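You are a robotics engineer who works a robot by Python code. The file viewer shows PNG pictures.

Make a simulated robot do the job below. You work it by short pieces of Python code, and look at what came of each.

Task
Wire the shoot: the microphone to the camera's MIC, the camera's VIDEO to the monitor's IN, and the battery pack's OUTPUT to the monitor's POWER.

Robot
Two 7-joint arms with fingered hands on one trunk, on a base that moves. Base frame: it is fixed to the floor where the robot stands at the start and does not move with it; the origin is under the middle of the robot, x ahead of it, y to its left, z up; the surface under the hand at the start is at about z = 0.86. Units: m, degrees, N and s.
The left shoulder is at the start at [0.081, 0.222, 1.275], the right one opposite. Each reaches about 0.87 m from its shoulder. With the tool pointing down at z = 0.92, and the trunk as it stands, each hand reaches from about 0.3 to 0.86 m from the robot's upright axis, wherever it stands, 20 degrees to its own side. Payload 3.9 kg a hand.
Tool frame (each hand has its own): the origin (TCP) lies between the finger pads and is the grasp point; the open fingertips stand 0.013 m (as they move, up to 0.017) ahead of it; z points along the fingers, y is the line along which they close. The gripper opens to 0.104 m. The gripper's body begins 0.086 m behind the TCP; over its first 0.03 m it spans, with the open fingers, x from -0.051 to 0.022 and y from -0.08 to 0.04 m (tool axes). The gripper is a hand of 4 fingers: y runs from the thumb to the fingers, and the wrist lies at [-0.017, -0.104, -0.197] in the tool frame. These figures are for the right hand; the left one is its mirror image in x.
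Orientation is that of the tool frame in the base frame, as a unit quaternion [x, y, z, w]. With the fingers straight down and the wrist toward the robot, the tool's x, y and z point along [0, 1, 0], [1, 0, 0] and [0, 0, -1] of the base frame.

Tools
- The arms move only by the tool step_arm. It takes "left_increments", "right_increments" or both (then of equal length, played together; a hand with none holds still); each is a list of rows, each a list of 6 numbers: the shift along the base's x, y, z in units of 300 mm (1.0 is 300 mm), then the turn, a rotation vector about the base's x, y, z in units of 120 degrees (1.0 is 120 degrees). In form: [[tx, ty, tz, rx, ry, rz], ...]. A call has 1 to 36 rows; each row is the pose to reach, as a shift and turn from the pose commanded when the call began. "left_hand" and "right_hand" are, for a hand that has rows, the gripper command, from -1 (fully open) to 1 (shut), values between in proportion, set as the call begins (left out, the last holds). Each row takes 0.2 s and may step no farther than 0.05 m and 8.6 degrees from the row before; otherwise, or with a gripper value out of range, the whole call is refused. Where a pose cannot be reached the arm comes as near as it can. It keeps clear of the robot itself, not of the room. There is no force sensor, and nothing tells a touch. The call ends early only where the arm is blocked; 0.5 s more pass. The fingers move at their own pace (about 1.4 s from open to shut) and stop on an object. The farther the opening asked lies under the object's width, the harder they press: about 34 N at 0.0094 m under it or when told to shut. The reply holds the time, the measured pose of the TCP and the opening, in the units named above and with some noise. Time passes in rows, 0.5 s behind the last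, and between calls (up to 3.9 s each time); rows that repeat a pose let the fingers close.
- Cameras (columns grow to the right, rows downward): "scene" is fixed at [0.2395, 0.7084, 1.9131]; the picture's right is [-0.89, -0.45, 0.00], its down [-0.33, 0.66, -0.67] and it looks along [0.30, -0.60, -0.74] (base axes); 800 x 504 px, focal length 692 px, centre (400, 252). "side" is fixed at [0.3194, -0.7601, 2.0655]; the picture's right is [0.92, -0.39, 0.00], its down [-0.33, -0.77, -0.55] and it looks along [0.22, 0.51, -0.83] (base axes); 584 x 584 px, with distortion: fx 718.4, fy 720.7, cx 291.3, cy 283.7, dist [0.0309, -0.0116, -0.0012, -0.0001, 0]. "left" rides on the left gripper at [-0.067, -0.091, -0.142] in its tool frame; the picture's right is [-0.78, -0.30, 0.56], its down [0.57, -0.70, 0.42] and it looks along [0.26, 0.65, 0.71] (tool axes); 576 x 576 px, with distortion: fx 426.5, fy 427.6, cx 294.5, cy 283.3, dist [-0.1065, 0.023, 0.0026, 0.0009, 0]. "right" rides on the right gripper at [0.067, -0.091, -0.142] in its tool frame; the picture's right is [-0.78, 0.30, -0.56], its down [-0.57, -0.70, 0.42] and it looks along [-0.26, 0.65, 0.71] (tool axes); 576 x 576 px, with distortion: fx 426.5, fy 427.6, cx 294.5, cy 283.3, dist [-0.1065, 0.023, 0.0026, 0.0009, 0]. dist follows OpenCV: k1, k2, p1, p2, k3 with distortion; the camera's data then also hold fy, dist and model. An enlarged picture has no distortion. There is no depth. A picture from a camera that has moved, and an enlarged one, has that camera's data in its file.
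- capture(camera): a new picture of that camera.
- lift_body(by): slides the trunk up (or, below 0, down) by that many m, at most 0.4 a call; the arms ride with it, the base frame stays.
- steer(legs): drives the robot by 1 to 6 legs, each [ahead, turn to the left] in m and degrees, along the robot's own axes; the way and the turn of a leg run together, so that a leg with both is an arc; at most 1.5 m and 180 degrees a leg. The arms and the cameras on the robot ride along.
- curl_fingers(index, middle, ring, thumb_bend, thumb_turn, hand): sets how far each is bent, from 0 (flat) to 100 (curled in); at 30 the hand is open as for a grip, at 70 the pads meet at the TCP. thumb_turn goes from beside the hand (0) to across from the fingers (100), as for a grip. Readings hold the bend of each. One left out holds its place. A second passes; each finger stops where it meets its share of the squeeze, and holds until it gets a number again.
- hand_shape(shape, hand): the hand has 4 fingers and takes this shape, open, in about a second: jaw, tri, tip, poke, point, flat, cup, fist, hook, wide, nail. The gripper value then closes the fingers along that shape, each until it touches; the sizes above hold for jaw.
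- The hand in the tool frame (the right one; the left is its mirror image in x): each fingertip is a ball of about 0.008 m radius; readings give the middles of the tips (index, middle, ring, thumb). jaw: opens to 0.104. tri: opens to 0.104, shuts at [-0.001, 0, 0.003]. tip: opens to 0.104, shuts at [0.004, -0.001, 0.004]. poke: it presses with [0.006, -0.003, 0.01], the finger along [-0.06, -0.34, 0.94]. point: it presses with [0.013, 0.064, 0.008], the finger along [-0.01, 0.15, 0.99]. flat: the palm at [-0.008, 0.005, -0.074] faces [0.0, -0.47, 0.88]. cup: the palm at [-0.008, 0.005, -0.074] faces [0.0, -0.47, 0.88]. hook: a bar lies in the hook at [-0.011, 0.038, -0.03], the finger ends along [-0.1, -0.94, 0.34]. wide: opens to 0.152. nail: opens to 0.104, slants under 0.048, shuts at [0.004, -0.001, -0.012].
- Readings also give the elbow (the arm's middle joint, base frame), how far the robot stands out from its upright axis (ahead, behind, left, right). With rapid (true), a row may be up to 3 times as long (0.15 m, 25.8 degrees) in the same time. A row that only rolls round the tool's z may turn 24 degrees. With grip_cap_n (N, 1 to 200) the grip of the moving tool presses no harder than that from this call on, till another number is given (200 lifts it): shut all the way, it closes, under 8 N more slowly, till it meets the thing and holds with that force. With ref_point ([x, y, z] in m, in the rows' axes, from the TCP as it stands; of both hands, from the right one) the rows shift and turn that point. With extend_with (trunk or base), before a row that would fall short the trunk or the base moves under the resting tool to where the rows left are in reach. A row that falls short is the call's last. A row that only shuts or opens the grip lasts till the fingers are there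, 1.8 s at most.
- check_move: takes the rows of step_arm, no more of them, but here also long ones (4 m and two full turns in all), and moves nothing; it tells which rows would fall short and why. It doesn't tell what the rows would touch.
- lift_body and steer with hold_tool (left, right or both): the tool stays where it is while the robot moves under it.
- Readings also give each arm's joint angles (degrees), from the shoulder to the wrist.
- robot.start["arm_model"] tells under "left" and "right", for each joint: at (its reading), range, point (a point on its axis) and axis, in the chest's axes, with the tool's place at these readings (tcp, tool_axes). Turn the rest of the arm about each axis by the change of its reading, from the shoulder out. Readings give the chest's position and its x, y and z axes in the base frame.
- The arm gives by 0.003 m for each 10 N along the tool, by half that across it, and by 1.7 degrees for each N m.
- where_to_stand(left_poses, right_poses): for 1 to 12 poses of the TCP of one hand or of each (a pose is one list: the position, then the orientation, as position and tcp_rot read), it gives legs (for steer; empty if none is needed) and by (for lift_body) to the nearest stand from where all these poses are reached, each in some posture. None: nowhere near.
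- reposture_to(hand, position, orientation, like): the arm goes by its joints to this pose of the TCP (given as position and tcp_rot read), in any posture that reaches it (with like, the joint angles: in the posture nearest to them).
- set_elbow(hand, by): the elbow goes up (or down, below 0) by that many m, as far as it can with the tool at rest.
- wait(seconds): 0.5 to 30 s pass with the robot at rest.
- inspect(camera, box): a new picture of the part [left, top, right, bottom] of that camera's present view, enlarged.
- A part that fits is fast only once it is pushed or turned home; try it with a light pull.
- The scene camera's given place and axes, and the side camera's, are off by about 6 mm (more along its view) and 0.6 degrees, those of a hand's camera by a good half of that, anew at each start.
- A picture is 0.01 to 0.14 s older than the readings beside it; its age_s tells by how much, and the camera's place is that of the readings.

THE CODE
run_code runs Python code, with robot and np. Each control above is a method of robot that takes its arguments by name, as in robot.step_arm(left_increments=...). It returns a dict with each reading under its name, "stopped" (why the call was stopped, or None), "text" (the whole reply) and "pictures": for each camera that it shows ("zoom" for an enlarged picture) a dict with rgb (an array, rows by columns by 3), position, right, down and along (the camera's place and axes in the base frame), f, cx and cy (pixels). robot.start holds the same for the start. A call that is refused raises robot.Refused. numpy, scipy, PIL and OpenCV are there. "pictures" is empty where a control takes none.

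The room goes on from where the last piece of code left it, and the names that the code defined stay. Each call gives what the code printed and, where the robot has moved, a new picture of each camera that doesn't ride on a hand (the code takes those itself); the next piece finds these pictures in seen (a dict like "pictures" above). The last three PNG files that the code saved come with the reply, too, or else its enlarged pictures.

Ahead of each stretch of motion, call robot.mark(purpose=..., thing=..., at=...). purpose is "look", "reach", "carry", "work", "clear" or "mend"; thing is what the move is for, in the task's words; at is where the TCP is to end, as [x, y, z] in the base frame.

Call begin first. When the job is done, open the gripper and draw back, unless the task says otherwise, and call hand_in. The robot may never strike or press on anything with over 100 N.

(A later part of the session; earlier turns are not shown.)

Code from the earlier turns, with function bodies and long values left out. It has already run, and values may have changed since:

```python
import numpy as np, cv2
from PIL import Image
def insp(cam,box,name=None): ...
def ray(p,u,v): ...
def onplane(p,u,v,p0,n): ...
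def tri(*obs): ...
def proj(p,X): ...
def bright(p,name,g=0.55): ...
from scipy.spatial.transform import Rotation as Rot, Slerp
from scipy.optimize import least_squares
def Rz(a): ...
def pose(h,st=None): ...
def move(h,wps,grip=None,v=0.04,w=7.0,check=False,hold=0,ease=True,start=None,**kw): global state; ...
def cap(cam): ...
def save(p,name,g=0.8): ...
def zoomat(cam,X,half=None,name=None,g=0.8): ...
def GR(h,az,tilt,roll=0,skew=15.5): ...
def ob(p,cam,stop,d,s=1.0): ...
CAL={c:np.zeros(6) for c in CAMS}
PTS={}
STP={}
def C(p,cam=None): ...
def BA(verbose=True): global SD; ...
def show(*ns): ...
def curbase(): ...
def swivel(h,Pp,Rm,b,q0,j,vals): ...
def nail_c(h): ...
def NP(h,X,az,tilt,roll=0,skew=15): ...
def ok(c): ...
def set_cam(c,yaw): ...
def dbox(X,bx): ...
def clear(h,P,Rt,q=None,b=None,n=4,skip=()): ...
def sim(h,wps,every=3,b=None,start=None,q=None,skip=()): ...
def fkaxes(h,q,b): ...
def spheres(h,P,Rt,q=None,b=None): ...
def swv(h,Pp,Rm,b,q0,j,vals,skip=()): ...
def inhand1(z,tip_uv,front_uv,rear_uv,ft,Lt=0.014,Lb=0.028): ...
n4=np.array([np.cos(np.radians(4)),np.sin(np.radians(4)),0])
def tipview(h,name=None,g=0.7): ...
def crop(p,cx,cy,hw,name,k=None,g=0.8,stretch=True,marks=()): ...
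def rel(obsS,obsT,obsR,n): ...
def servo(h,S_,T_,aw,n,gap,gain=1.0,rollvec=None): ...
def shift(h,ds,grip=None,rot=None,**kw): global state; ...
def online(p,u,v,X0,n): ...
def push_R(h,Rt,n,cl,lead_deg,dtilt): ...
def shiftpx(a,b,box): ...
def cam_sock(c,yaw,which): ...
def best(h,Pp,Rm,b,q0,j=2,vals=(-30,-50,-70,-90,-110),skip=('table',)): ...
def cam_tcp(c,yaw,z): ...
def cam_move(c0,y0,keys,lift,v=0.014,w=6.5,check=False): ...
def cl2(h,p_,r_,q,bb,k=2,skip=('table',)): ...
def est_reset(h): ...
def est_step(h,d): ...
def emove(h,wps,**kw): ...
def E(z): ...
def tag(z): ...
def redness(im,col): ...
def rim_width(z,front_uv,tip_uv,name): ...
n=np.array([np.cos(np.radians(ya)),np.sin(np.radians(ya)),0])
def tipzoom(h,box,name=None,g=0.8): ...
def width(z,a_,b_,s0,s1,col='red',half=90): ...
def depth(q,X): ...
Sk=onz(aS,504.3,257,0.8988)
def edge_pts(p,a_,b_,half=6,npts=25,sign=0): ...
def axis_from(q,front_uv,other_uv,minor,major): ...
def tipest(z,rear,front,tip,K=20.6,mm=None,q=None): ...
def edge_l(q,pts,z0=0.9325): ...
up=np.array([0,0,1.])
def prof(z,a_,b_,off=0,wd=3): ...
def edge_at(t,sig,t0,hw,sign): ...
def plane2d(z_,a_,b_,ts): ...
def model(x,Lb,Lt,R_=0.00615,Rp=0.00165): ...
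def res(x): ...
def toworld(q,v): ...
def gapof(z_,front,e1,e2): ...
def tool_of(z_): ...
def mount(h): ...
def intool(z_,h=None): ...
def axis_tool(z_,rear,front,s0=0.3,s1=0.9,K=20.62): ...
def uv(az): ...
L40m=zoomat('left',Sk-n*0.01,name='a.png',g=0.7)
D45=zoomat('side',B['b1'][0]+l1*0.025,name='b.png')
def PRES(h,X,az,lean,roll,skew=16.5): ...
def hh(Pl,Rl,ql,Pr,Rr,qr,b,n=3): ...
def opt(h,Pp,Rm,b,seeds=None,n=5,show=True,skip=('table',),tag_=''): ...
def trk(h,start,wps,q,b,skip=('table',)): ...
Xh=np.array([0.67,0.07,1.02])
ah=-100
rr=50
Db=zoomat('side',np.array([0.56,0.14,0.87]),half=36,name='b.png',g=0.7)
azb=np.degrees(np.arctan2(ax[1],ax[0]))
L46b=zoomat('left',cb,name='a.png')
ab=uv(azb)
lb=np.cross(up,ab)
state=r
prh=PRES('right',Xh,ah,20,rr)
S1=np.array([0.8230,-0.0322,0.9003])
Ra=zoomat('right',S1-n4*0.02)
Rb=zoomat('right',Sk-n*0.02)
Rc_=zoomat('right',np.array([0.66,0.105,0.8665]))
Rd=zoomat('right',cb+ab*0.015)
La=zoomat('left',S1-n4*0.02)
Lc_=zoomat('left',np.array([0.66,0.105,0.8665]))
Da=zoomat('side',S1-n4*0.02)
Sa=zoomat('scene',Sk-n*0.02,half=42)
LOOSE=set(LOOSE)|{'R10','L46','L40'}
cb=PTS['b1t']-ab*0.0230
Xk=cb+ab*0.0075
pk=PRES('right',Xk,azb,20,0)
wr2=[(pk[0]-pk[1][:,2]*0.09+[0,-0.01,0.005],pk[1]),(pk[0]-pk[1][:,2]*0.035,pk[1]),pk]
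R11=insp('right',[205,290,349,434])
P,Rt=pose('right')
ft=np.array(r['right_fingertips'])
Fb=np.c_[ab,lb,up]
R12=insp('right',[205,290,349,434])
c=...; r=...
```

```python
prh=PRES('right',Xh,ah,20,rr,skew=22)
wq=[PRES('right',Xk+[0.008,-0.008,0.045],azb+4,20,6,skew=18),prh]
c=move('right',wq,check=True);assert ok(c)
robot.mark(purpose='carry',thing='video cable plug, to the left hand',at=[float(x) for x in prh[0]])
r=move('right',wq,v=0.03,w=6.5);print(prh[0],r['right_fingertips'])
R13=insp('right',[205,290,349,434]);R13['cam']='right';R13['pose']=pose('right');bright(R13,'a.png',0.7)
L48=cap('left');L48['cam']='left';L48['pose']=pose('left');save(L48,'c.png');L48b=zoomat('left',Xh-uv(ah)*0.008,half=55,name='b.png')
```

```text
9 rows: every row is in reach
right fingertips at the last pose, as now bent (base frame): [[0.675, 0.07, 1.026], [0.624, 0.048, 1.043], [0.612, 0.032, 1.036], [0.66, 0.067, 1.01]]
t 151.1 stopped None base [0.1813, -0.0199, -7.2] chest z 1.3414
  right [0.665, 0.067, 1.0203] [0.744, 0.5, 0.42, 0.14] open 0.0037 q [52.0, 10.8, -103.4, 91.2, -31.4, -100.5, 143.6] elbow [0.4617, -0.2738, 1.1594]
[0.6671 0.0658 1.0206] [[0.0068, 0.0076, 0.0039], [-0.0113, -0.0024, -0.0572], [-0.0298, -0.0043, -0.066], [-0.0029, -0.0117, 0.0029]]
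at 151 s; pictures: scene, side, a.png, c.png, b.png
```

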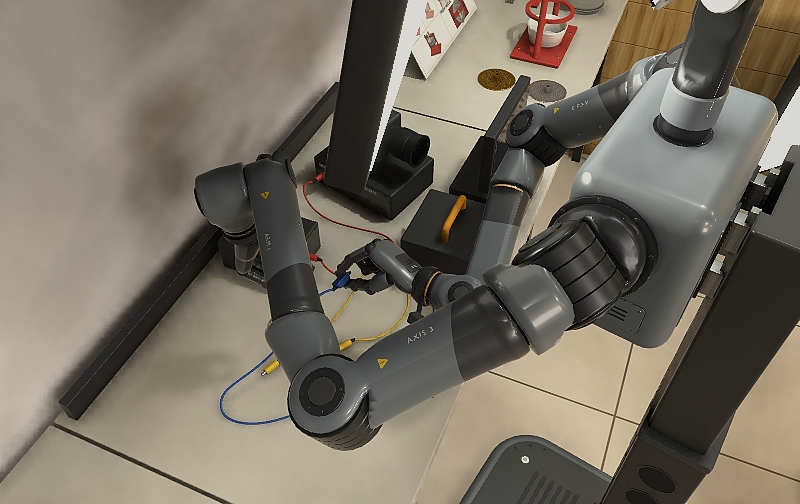

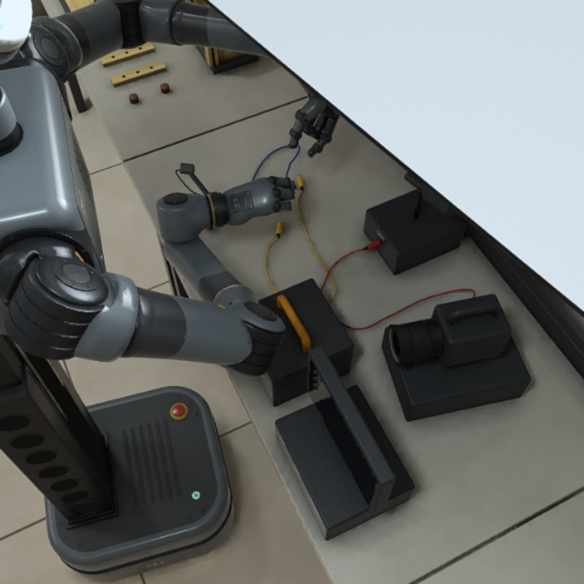

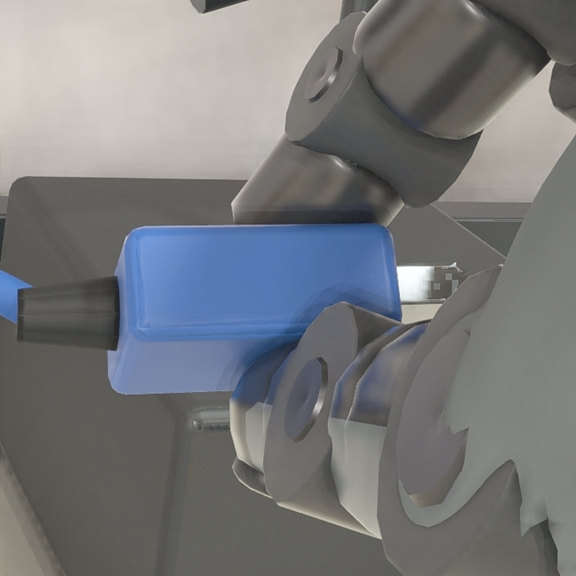

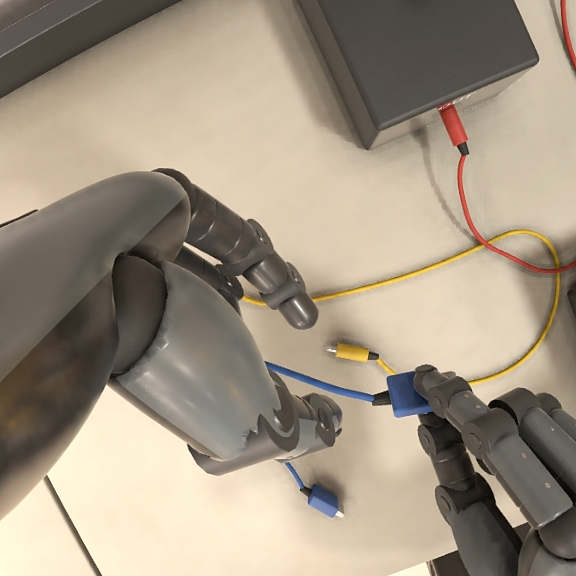

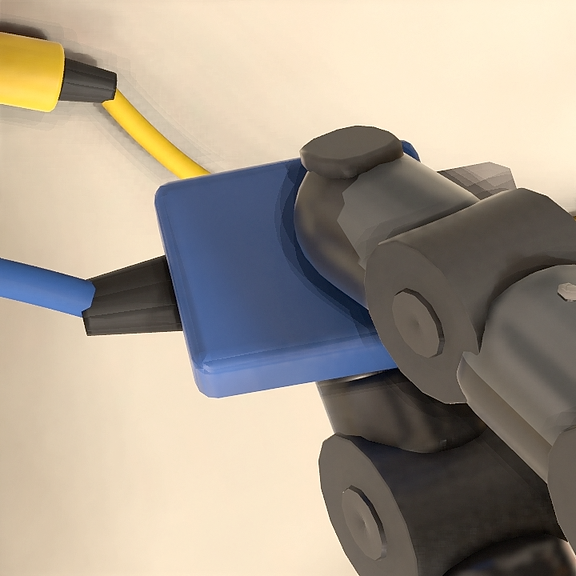

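```python
def bluepts(z,box=None,step=5,thr=None,near=None):
    im=z['rgb'].astype(np.float32);bl=(im[...,2]-im[...,0])/(im.sum(2)+30)
    up3=cv2.resize(bl,None,fx=3,fy=3,interpolation=cv2.INTER_LINEAR);m=(up3>(thr or 0.085)).astype(np.uint8)
    if box is not None:
        mm=np.zeros_like(m);mm[box[1]*3:box[3]*3,box[0]*3:box[2]*3]=1;m*=mm
    m=cv2.morphologyEx(m,cv2.MORPH_OPEN,np.ones((5,5),np.uint8))
    cs=cv2.findContours(m,cv2.RETR_EXTERNAL,cv2.CHAIN_APPROX_NONE)[0]
    c=max(cs,key=cv2.contourArea) if near is None else max(cs,key=lambda c:cv2.pointPolygonTest(c,(float(near[0]*3),float(near[1]*3)),True))
    c=c[:,0].astype(float);k=max(1,len(c)//140);return (c[::k]+0.5)/3
def rays(q,pts):
    r_=[ray(q,*p) for p in pts];return r_[0][0],np.array([x[1] for x in r_])
def raybox(o,D,half):
    """signed least distance of each ray from a box at the origin"""
    t0=-(D@o);lo=t0-0.03;hi=t0+0.03
    def sd(t):
        d=np.abs(o+D*t[:,None])-half;return np.linalg.norm(np.maximum(d,0),axis=1)+np.minimum(d.max(1),0)
    for _ in range(34):
        a=lo+(hi-lo)*0.382;b=lo+(hi-lo)*0.618;m=sd(a)<sd(b);hi=np.where(m,b,hi);lo=np.where(m,lo,a)
    return sd((lo+hi)/2)
DIM=np.array([0.0265,0.0199,0.0106,0.0015])
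def fitplug(sil,X0,R0,pts=(),dims=False,free=(),show_=True,prior=None):
    """plug frame: origin at the shoulder's middle, x to the tip, y across the width; sil: (camera, outline points, sigma); pts: (camera, uv, model point, sigma px)"""
    RS=[rays(q,p)+(s,) for q,p,s in sil]
    def unpack(x): return X0+x[:3],R0@Rot.from_rotvec(x[3:6]).as_matrix(),(DIM+x[6:10] if dims else DIM)
    nf=10 if dims else 6
    def f(x):
        X,Rm,dm=unpack(x);out=[]
        for i,(o,D,s) in enumerate(RS):
            if i in free: k=nf+3*list(free).index(i);o=o+x[k:k+3];out.append(x[k:k+3]/0.0015)
            out.append((raybox(Rm.T@(o-X)+[dm[0]/2,0,0],D@Rm,dm[:3]/2-dm[3])-dm[3])/s)
        for q,uv_,mp,s in pts: out.append((proj(q,X+Rm@np.array(mp))-uv_)/s)
        if prior is not None: out.append(prior(X,Rm))
        return np.concatenate(out)
    x=np.zeros(nf+3*len(free));xs=np.r_[[1e-3]*3,[.05]*3,[1e-3]*(nf-6),[1e-3]*3*len(free)]
    for fs,ls in((10,'soft_l1'),(4,'cauchy'),(1,'cauchy')):
        s=least_squares(lambda y:f(y*xs),x/xs,loss=ls,f_scale=fs,diff_step=None,max_nfev=40,jac='3-point');x=s.x*xs
    X,Rm,dm=unpack(x);r_=f(x)
    if show_: print('shoulder',X,'az %.1f pitch %.1f roll %.1f'%(np.degrees(np.arctan2(Rm[1,0],Rm[0,0])),np.degrees(np.arcsin(Rm[2,0])),np.degrees(np.arctan2(Rm[2,1],Rm[2,2]))),'dims',dm*1e3,'inliers %.2f'%np.mean(abs(r_)<1.5),'shifts',np.round(x[nf:]*1e3,1))
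    return X,Rm,dm,x[nf:].reshape(-1,3)
def overlay(z,q,X,Rm,name=None,pts=None,dm=None):
    dm=DIM if dm is None else dm;im=np.ascontiguousarray((255*(z['rgb']/255)**0.75).astype(np.uint8))
    for x0,x1,w,t in((-dm[0],0,dm[1]/2,dm[2]/2),(0,0.0098,0.0068,0.0022)):
        V={(i,j,k):proj(q,X+Rm@np.array([(x0,x1)[i],(-w,w)[j],(-t,t)[k]])) for i in(0,1) for j in(0,1) for k in(0,1)}
        for a in V:
            for b in V:
                if a<b and sum(abs(np.subtract(a,b)))==1: cv2.line(im,tuple(np.round(V[a]*16-8).astype(int)),tuple(np.round(V[b]*16-8).astype(int)),(0,255,0),1,cv2.LINE_AA,4)
    cv2.drawMarker(im,tuple(np.round(proj(q,X-Rm[:,0]*0.0365)).astype(int)),(255,0,0),cv2.MARKER_CROSS,9,1)
    if pts is not None:
        for p in pts: cv2.circle(im,tuple(p.astype(int)),1,(255,255,0),-1)
    if name: Image.fromarray(im).save(name)
    return im
def plugR(az,roll,pitch=0): return Rz(az)@Rot.from_euler('y',-pitch,degrees=True).as_matrix()@Rot.from_euler('x',roll,degrees=True).as_matrix()
zz=[L46b,R11,Db];pp=[bluepts(L46b,near=(300,270)),bluepts(R11,near=(250,270)),bluepts(Db,near=(390,280))]
X,Rm,dm,sh=fitplug([(C(z_),p,s) for z_,p,s in zip(zz,pp,(1e-4,1e-4,2e-4))],cb+ab*0.0132-up*0.01,plugR(azb,90),dims=True,free=(1,2))
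qs=[C(z_) for z_ in zz];qs[1]['position']=qs[1]['position']+sh[0];qs[2]['position']=qs[2]['position']+sh[1]
Image.fromarray(np.hstack([overlay(z_,q,X,Rm,pts=p,dm=dm)[:576,:576] for z_,q,p in zip(zz,qs,pp)])).save('a.png')
```

```text
shoulder [0.5694 0.1146 0.8684] az -125.2 pitch 0.3 roll 90.7 dims [ 26.0854  20.1495  10.4023 -28.7607] inliers 0.79 shifts [  2.9  -2.9  -7.5   4.9  15.7 -23.6]
at 151 s; pictures: a.png
```

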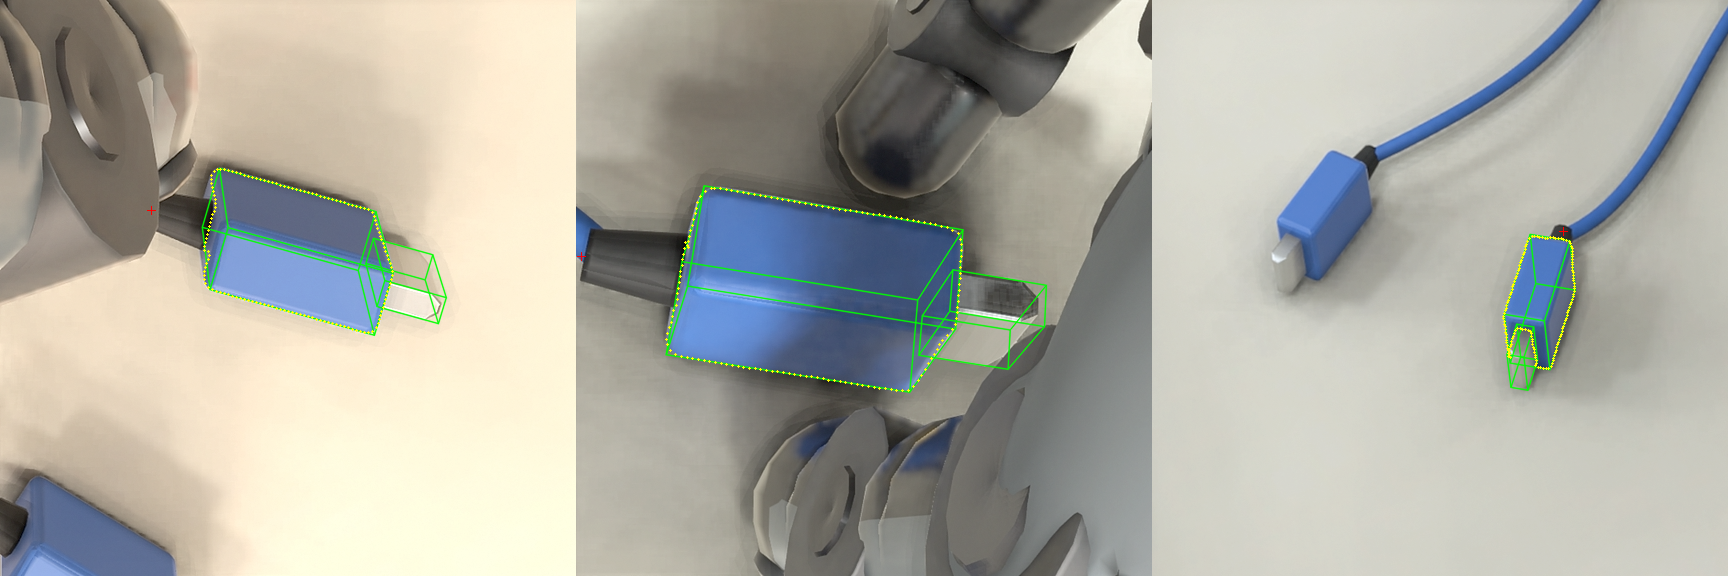

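```python
def fitplug(sil,X0,R0,pts=(),dims=False,free=(),show_=True,prior=None,fsig=0.001):
    """plug frame: origin at the shoulder's middle, x to the tip, y across the width; sil: (camera, outline points, sigma); pts: (camera, uv, model point, sigma px)"""
    RS=[rays(q,p)+(s,) for q,p,s in sil]
    def unpack(x): return X0+x[:3],R0@Rot.from_rotvec(x[3:6]).as_matrix(),(DIM+x[6:10] if dims else DIM)
    nf=10 if dims else 6
    def f(x,c,raw=False):
        X,Rm,dm=unpack(x);out=[];rr_=[]
        for i,(o,D,s) in enumerate(RS):
            if i in free: k=nf+3*list(free).index(i);o=o+x[k:k+3];out.append(x[k:k+3]/fsig)
            e=(raybox(Rm.T@(o-X)+[dm[0]/2,0,0],D@Rm,dm[:3]/2-dm[3])-dm[3])/s;rr_.append(e);out.append(0.4*np.sign(e)*c*np.sqrt(np.log1p((e/c)**2)))
        for q,uv_,mp,s in pts: out.append((proj(q,X+Rm@np.array(mp))-uv_)/s)
        if dims: out.append(x[6:10]/0.0007)
        if prior is not None: out.append(np.atleast_1d(prior(X,Rm)))
        return rr_ if raw else np.concatenate(out)
    x=np.zeros(nf+3*len(free));xs=np.r_[[1e-3]*3,[.05]*3,[1e-3]*(nf-6),[1e-3]*3*len(free)]
    for c in(12,4,1.2):
        def jac(y):
            f0=f(y*xs,c);return np.array([(f((y+0.004*e)*xs,c)-f0)/0.004 for e in np.eye(len(y))]).T
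        s=least_squares(lambda y:f(y*xs,c),x/xs,jac=jac,max_nfev=25);x=s.x*xs
    X,Rm,dm=unpack(x);r_=f(x,1,True)
    if show_: print('shoulder',X,'az %.1f pitch %.1f roll %.1f'%(np.degrees(np.arctan2(Rm[1,0],Rm[0,0])),np.degrees(np.arcsin(Rm[2,0])),np.degrees(np.arctan2(Rm[2,1],Rm[2,2]))),'dims',dm*1e3,'inliers',[round(float(np.mean(abs(e)<1.5)),2) for e in r_],'shifts',np.round(x[nf:]*1e3,1))
    return X,Rm,dm,x[nf:].reshape(-1,3)
def moved(q,d): q=dict(q);q['position']=q['position']+d;return q
X,Rm,dm,sh=fitplug([(C(z_),p,s) for z_,p,s in zip(zz,pp,(1e-4,1e-4,2e-4))],cb+ab*0.0132-up*0.01,plugR(azb,90),dims=True,free=(1,2))
qs=[C(zz[0]),moved(C(zz[1]),sh[0]),moved(C(zz[2]),sh[1])]
Image.fromarray(np.hstack([overlay(z_,q,X,Rm,pts=p,dm=dm)[:576,:576] for z_,q,p in zip(zz,qs,pp)])).save('a.png')
print('tab end',Rm.T@(tri((qs[0],440,305),(qs[1],461,305),(qs[2],365,356))[0]-X),'neck',Rm.T@(tri((qs[1],10,256),(qs[2],411,232))[0]-X))
S48=zoomat('scene',Xh,half=40,name='b.png',g=0.7)
```

```text
shoulder [0.5698 0.1145 0.8693] az -125.1 pitch 0.1 roll 89.7 dims [26.7337 19.9746 10.7461 -0.1882] inliers [0.72, 0.86, 0.8] shifts [ 2.3 -1.  -1.7  0.7 -0.6 -0.4]
tab end [ 0.0094  0.0062 -0.0002] neck [-0.037  -0.0002 -0.0001]
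at 151 s; pictures: a.png, b.png
```

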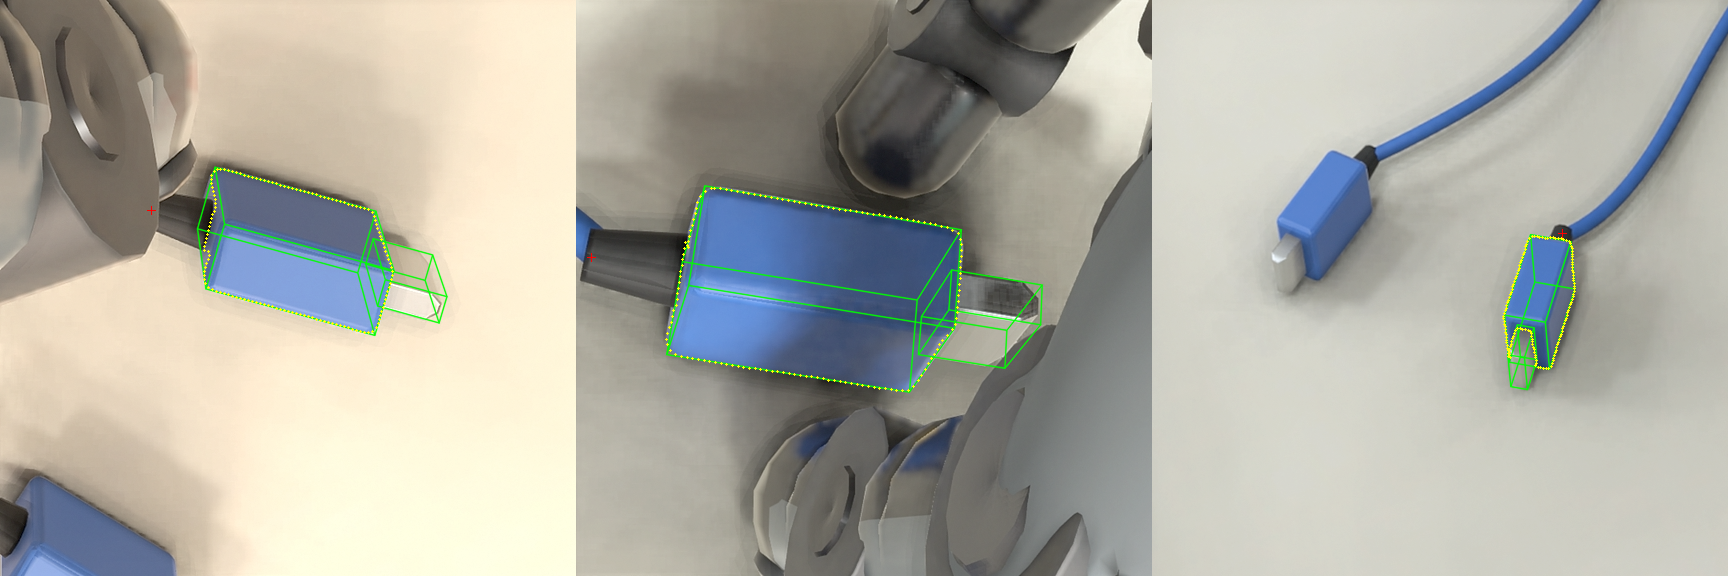

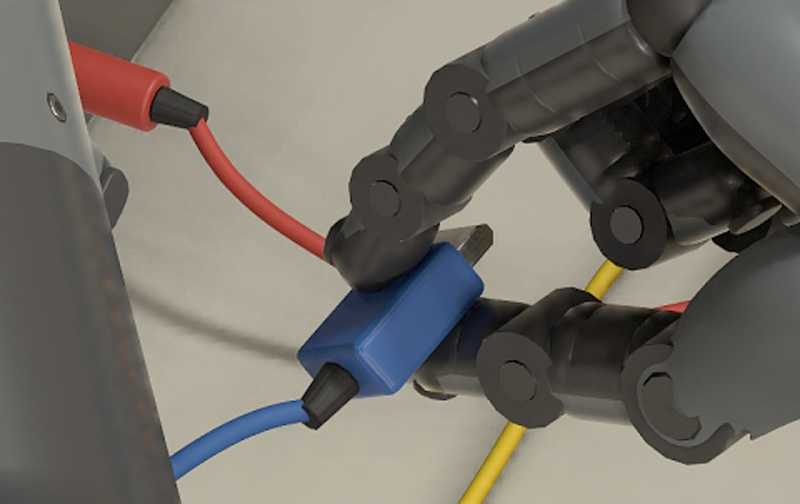

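```python
crop(L48b,190,200,45,'a.png');crop(L48b,215,375,45,'b.png')
p48=bluepts(L48b,near=(240,280));p13=bluepts(R13,near=(250,270));ps48=bluepts(S48,near=(400,320))
DIM=np.array([0.0268,0.0205,0.0112,0.0013])
X0=Xh+uv(ah)*0.006
Xq,Rq,dm,sh=fitplug([(C(L48b),p48,1e-4),(C(R13),p13,1e-4),(C(S48),ps48,2e-4)],X0,plugR(ah,-40),dims=True,free=(1,2),pts=[(C(L48b),(88,309),(-0.037,0,0),3)])
qs=[C(L48b),moved(C(R13),sh[0]),moved(C(S48),sh[1])]
ims=[overlay(z_,q,Xq,Rq,pts=p,dm=dm) for z_,q,p in zip([L48b,R13,S48],qs,[p48,p13,ps48])];ims[2]=np.pad(ims[2][:,112:688],((0,72),(0,0),(0,0)))
Image.fromarray(np.hstack(ims)).save('c.png')
```

```text
a.png origin 145 155 scale 8
b.png origin 170 330 scale 8
shoulder [0.6676 0.0637 1.0181] az -97.4 pitch 4.6 roll -41.1 dims [26.9935 19.6176 11.1007 -0.2154] inliers [0.58, 0.51, 0.6] shifts [-0.3 -1.3 -0.6  0.3 -0.6  0.8]
at 151 s; pictures: a.png, b.png, c.png
```

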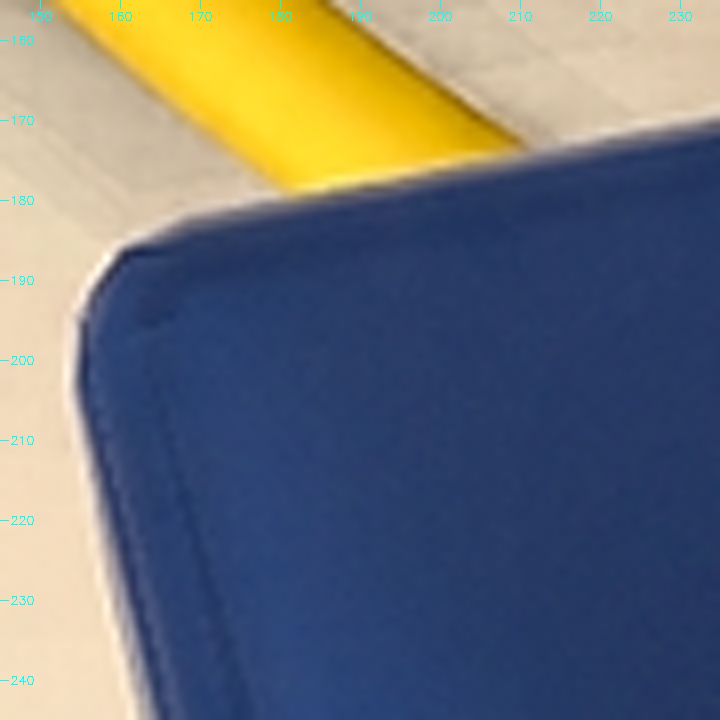

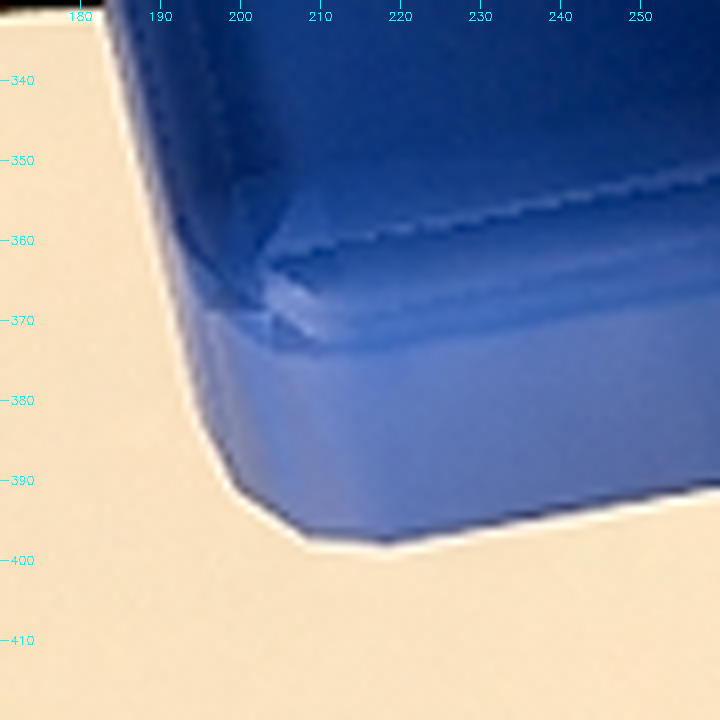

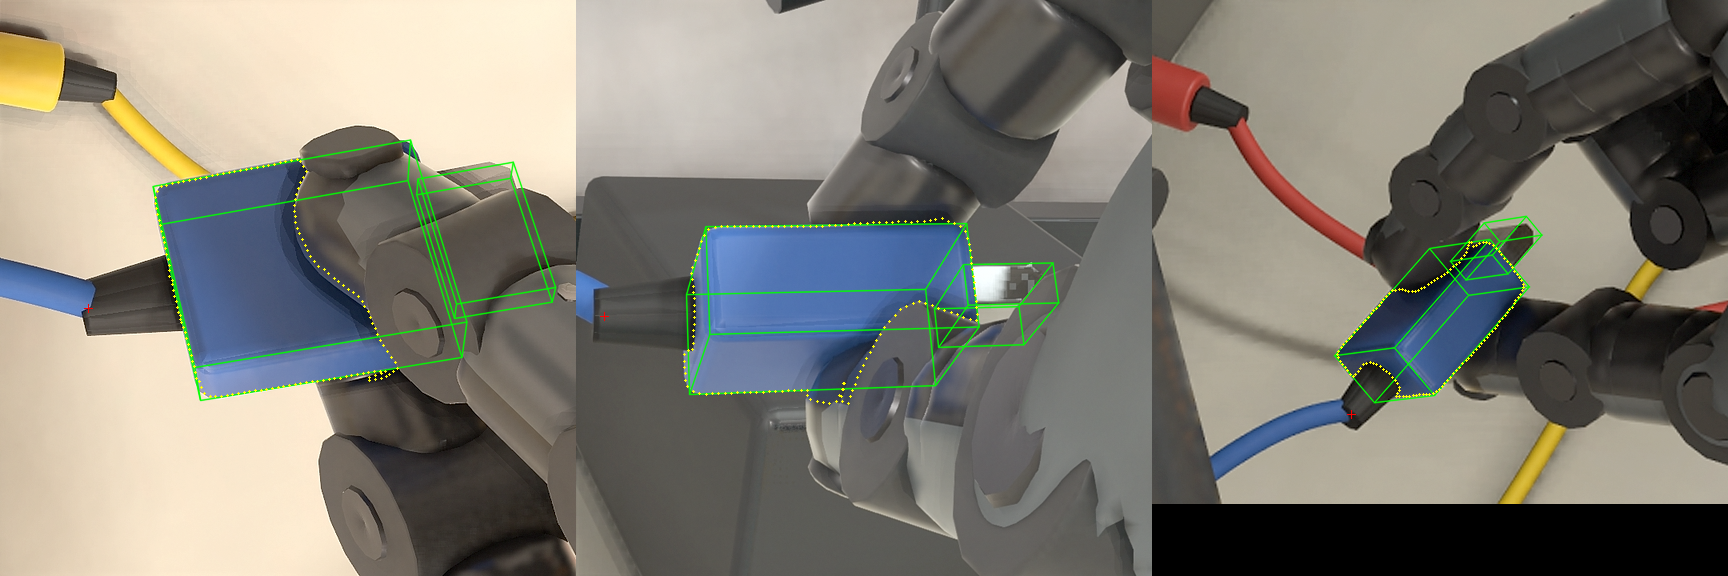

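```python
DIM=np.array([0.0269,0.0203,0.0112,0.0008])
Xq,Rq,dm,sh=fitplug([(C(L48b),p48,1e-4),(C(R13),p13,1e-4),(C(S48),ps48,2e-4)],Xq,Rq,free=(1,2),pts=[(C(L48b),(88,309),(-0.037,0,0),3),(C(S48),(310,414),(-0.037,0,0),3)])
inP=lambda X:np.round(Rq.T@(X-Xq)*1e3,1)
Pr,Rr=pose('right');ftr=np.array(state['right_fingertips']);print('right tips',inP(Pr+Rr@ftr[0]),inP(Pr+Rr@ftr[3]),'tool x',Rq.T@Rr[:,0],'tool z',Rq.T@Rr[:,2])
for nm,u,v in[('thumb disc',(362,522),(517,381)),('index disc',(420,322),(384,197))]:
    X,e=tri((C(L48b),*u),(moved(C(S48),sh[1]),*v));print(nm,inP(X),e)
Rt=Rq@GR('left',0,25,0,16);Pt=Xq+Rq@np.array([-0.0188,0,0])-Rt@np.array([-0.004,-0.001,0.0036])
ftl=np.array(state['left_fingertips']);print('left tips open',inP(Pt+Rt@ftl[0]),inP(Pt+Rt@ftl[3]))
qR=np.array(state['right_joint angles']);wl=[(Pt-Rt[:,2]*0.025-Rq[:,0]*0.006,Rt),(Pt,Rt)];q=sim('left',wl,2);print(hh(Pt,Rt,q,Pr,Rr,qR,curbase()));c=move('left',wl,check=True)
```

```text
shoulder [0.6674 0.0637 1.0174] az -97.2 pitch 4.6 roll -40.9 dims [26.9 20.3 11.2  0.8] inliers [0.51, 0.43, 0.61] shifts [ 0.3 -1.5 -1.6 -0.1 -0.5  0.3]
right tips [-6.5 -1.9 10.5] [ -6.3  -1.9 -11.1] tool x [-0.8319 -0.3343  0.443 ] tool z [-0.3536  0.9345  0.0411]
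thumb disc [-13.4 -21.9 -15.9] [0.0001, 0.0001]
index disc [ -6.3 -13.8  20.9] [0.0002, 0.0002]
left tips open [-19.9  24.6  -1. ] [-16.5 -24.5   2.5]
0 [ 35  58 -34 105  81 -93  67] 0.0 elb [0.47 0.39 1.23] [(0.147, 'idxpip', 'mic'), (0.15, 'idxpip', 'boom1'), (0.151, 'knuck', 'boom1')]
2 [ 29  57 -35 111  78 -89  73] 0.0 elb [0.45 0.39 1.21] [(0.126, 'idxpip', 'mic'), (0.146, 'idxpip', 'table'), (0.146, 'ringpip', 'table')]
3 [ 29  57 -36 112  77 -88  74] 0.0 elb [0.45 0.39 1.21] [(0.124, 'idxpip', 'mic'), (0.141, 'idxpip', 'table'), (0.141, 'ringpip', 'table')]
[(0.025, 'thumb', 'idxpip'), (0.056, 'thumb', 'knuck'), (0.062, 'heel', 'idxpip')]
4 rows: every row is in reach
left fingertips at the last pose, as now bent (base frame): [[0.687, 0.079, 1.0], [0.694, 0.114, 1.048], [0.69, 0.135, 1.052], [0.653, 0.083, 1.035]]
at 151 s; pictures: scene, side
```

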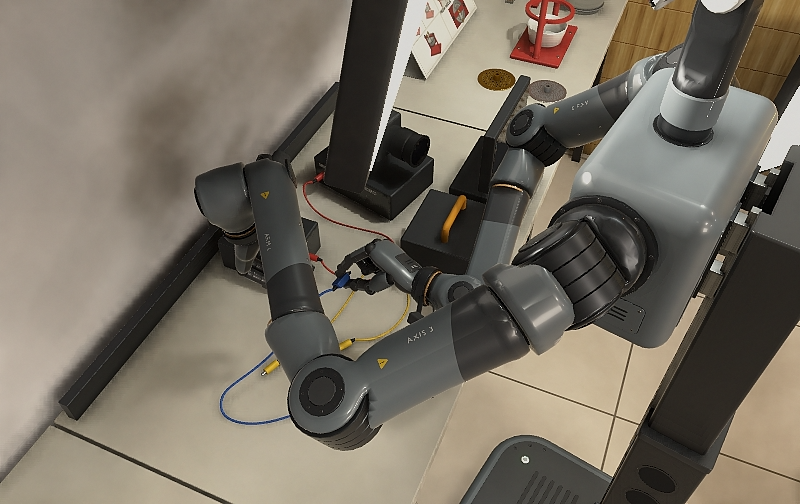

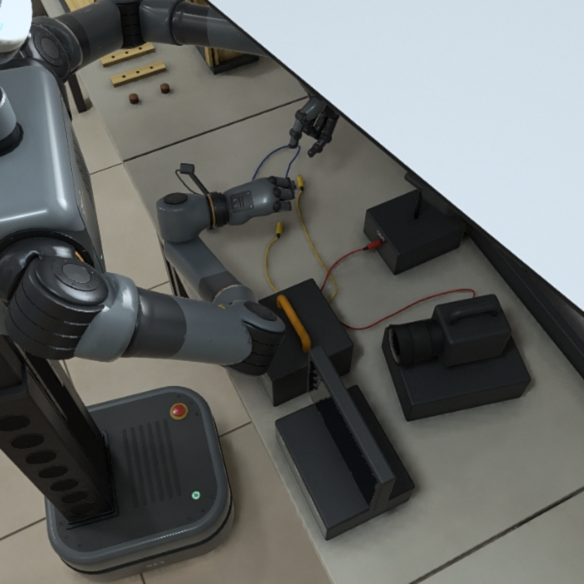

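```python
Pt=Xq+Rq@np.array([-0.0195,0,0.0003])-Rt@np.array([-0.004,-0.001,0.0036]);wl=[(Pt-Rt[:,2]*0.025-Rq[:,0]*0.006,Rt),(Pt,Rt)]
robot.mark(purpose='reach',thing='video cable plug, from the right hand',at=[float(x) for x in Pt])
r=move('left',wl,v=0.022);print(Pt)
L49=tipview('left','a.png');R14=insp('right',[190,275,364,449]);R14['cam']='right';R14['pose']=pose('right');bright(R14,'b.png',0.7)
P,R_=pose('left');ftl=np.array(state['left_fingertips']);print(inP(P+R_@ftl[0]),inP(P+R_@ftl[3]))
```

```text
t 152.7 stopped None base [0.1813, -0.0199, -7.2] chest z 1.3415
  left [0.6708, 0.0882, 1.0168] [0.542, 0.728, -0.39, -0.154] open 0.0335 q [28.1, 57.1, -35.2, 112.5, 77.2, -88.0, 74.8] elbow [0.452, 0.3925, 1.2118]
[0.6716 0.0882 1.0169]
[-20.5  24.   -1.2] [-17.1 -25.    2.2]
at 153 s; pictures: scene, side, a.png, b.png
```

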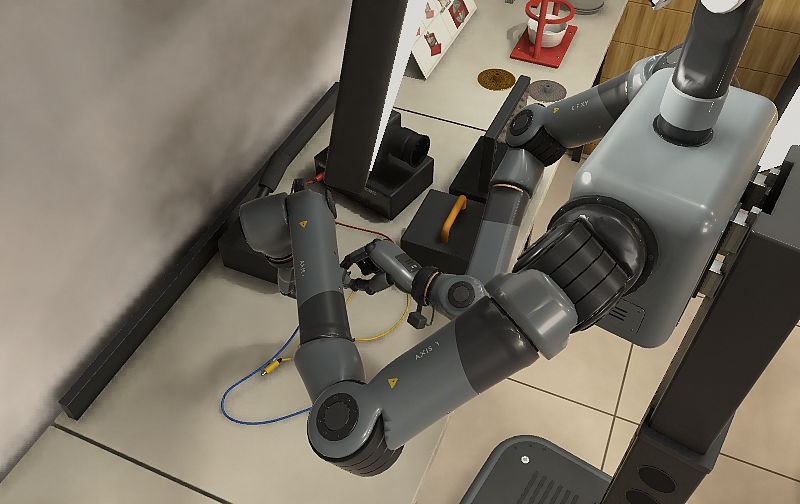

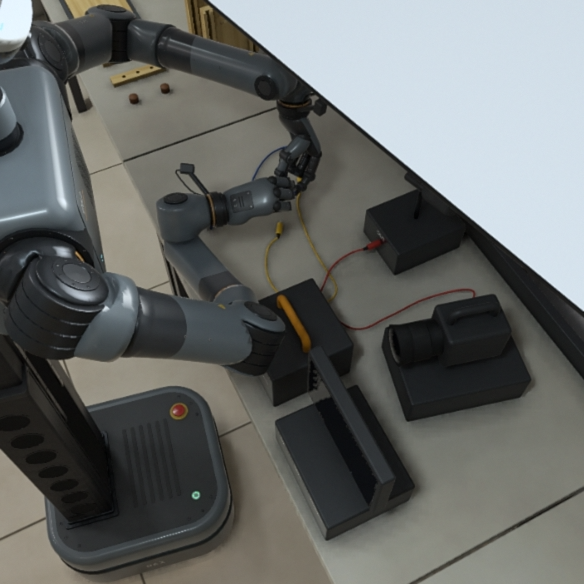

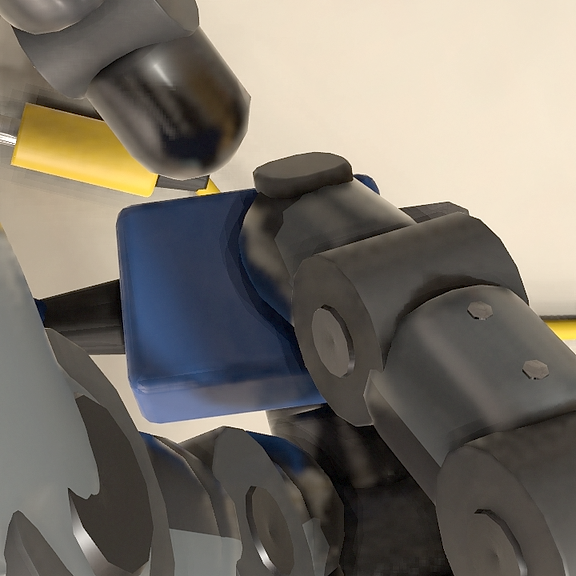

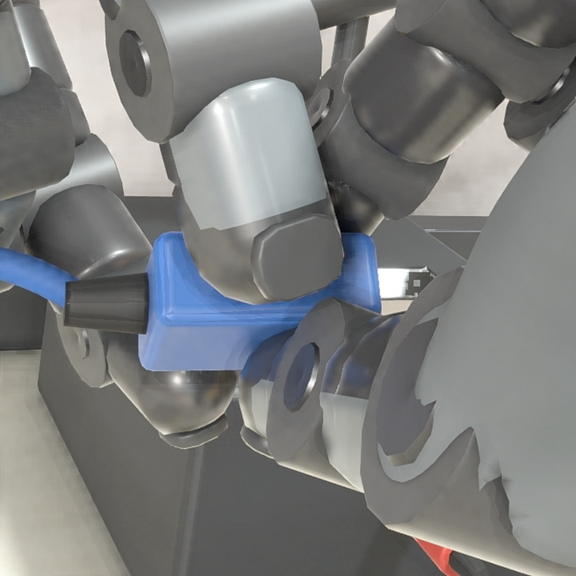

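```python
p49=bluepts(L49,near=(190,300));p14=bluepts(R14,near=(190,340))
Xq2,Rq2,dm,sh2=fitplug([(C(L49),p49,1e-4),(C(R14),p14,1e-4),(C(R13),p13,1e-4)],Xq,Rq,free=(1,2),fsig=0.002,prior=lambda X,Rm:Rot.from_matrix(Rm@Rq.T).as_rotvec()/0.015)
qr_=moved(C(R14),sh2[0]);im=overlay(R14,qr_,Xq2,Rq2)
qt=intool(L49);Rl=np.c_[C(L49)['right'],C(L49)['down'],C(L49)['along']]@np.c_[qt['right'],qt['down'],qt['along']].T;Pl=C(L49)['position']-Rl@qt['position']
im2=overlay(L49,C(L49),Xq2,Rq2)
for i in(0,3):
    X=Pl+Rl@ftl[i];print(np.round(Rq2.T@(X-Xq2)*1e3,1))
    for im_,q in((im,qr_),(im2,C(L49))): cv2.circle(im_,tuple(np.round(proj(q,X)).astype(int)),int(0.008*q['f']/depth(q,X)),(255,0,0),1)
Image.fromarray(np.hstack([im,im2])).save('a.png')
```

```text
shoulder [0.6671 0.0643 1.0173] az -97.1 pitch 4.9 roll -41.1 dims [26.9 20.3 11.2  0.8] inliers [0.46, 0.23, 0.5] shifts [ 0.8 -1.4 -2.4  0.5 -1.1 -1.9]
[-19.2  24.7   0.3]
[-15.7 -24.4   3.4]
at 153 s; pictures: a.png
```

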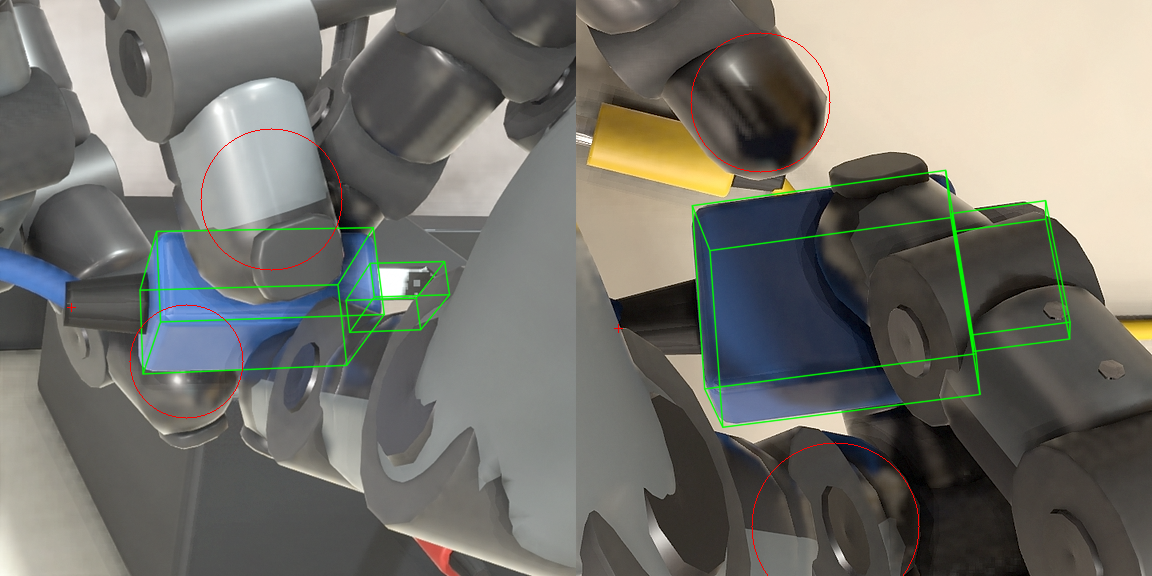

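```python
for uv_,lat in(((266,226),-0.0244),((178,377),0.0247)):
    X=onplane(qr_,*uv_,Xq2+Rq2[:,1]*lat,Rq2[:,1]);print(np.round(Rq2.T@(X-Xq2)*1e3,1),'radius for 77/60 px',np.round(np.array([77,60])*depth(qr_,X)/qr_['f']*1e3,1))
print('ray in plug frame',Rq2.T@ray(qr_,266,226)[1])
```

```text
[-16.5 -24.4   0.2] radius for 77/60 px [8.6 6.7]
[-20.5  24.7  -1.9] radius for 77/60 px [10.7  8.3]
ray in plug frame [0.1906 0.9086 0.3718]
at 153 s; pictures: none, as the robot has not moved
```

```python
M=Rq2.T@Rl;print((M@(np.array([-0.0085,0.017,0.0042])-ftl[0])*1e3+[-20.5,24.7,-1.9]),(M@(np.array([0.0005,-0.019,0.003])-ftl[3])*1e3+[-16.5,-24.4,0.2]))
d=Rq2@np.array([-0.0003,0,0.0012])
r=shift('left',[d,d,d],grip=1,grip_cap_n=15)
L50=tipview('left','a.png');R15=insp('right',[190,275,364,449]);R15['cam']='right';R15['pose']=pose('right');bright(R15,'b.png',0.7)
```

```text
[-19.6906  18.6848  -1.7875] [-18.5099 -18.4607  -1.4659]
t 154.5 stopped None base [0.1813, -0.0199, -7.2] chest z 1.3415
  left [0.6726, 0.0876, 1.0193] [0.542, 0.729, -0.39, -0.154] open 0.0175 q [28.5, 57.0, -35.1, 112.3, 77.3, -88.3, 74.8] elbow [0.4488, 0.3941, 1.2094]
  tips [-0.0083, 0.0141, 0.0036] [0.0014, -0.0173, 0.0016]
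at 155 s; pictures: scene, side, a.png, b.png
```

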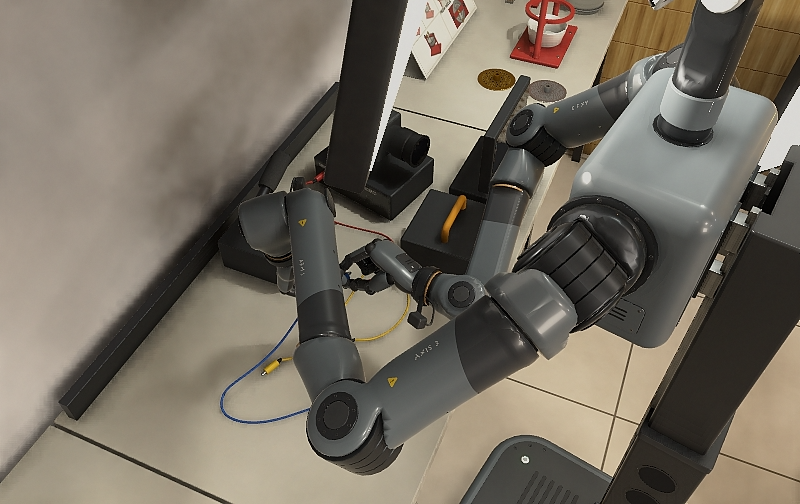

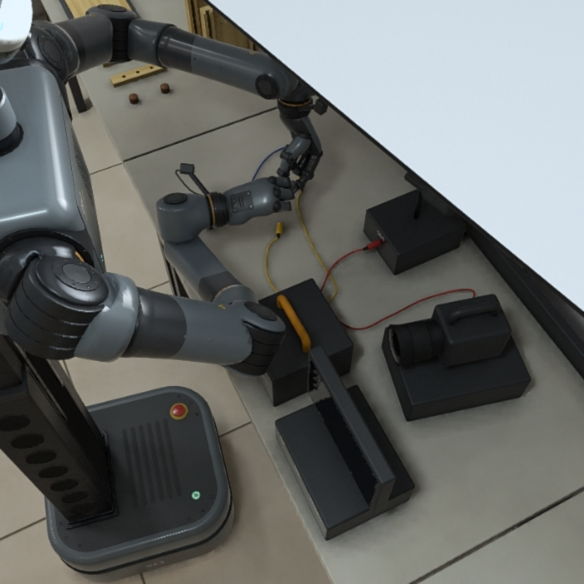

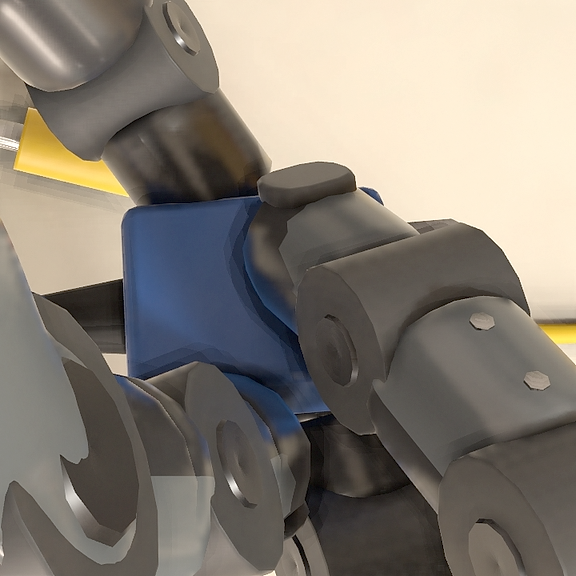

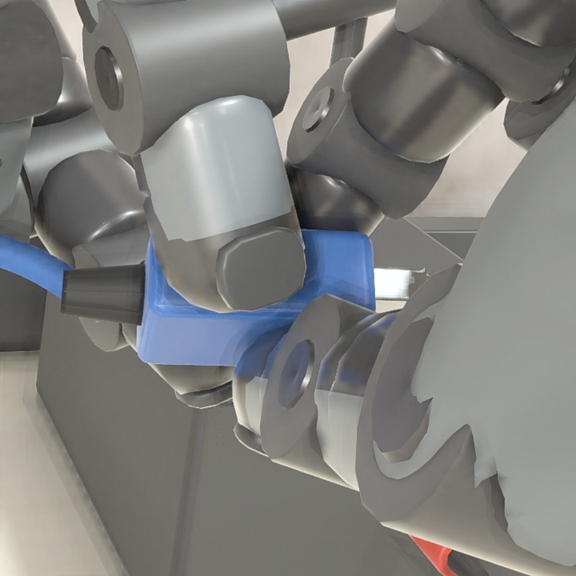

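```python
Pr,Rr=pose('right');bk=-Rr[:,2]
robot.mark(purpose='clear',thing='video cable plug',at=[float(x) for x in Pr+bk*0.045])
r=shift('right',[bk*0,bk*0.003,bk*0.014,bk*0.032,bk*0.045],grip=0.5,grip_cap_n=15)
L51=tipview('left','a.png');R16=zoomat('right',Xq2-Rq2[:,0]*0.01,half=60,name='b.png');S51=zoomat('scene',Xq2,half=40,name='c.png',g=0.7);print(r['left_fingertips'],r['left_opening'])
```

```text
t 156.9 stopped None base [0.1813, -0.0199, -7.2] chest z 1.3424
  right [0.6306, 0.0574, 1.0477] [0.745, 0.499, 0.42, 0.139] open 0.0265 q [42.2, 13.8, -97.0, 99.2, -42.8, -101.1, 132.9] elbow [0.4218, -0.2928, 1.1272]
  tips [0.009, 0.0203, 0.0041] [0.0002, -0.0219, 0.0031]
[[-0.0077, 0.0133, 0.0037], [0.01, -0.0026, -0.0573], [0.0301, -0.0053, -0.0647], [0.0026, -0.0163, 0.0028]] 0.015
at 157 s; pictures: scene, side, a.png, b.png, c.png
```

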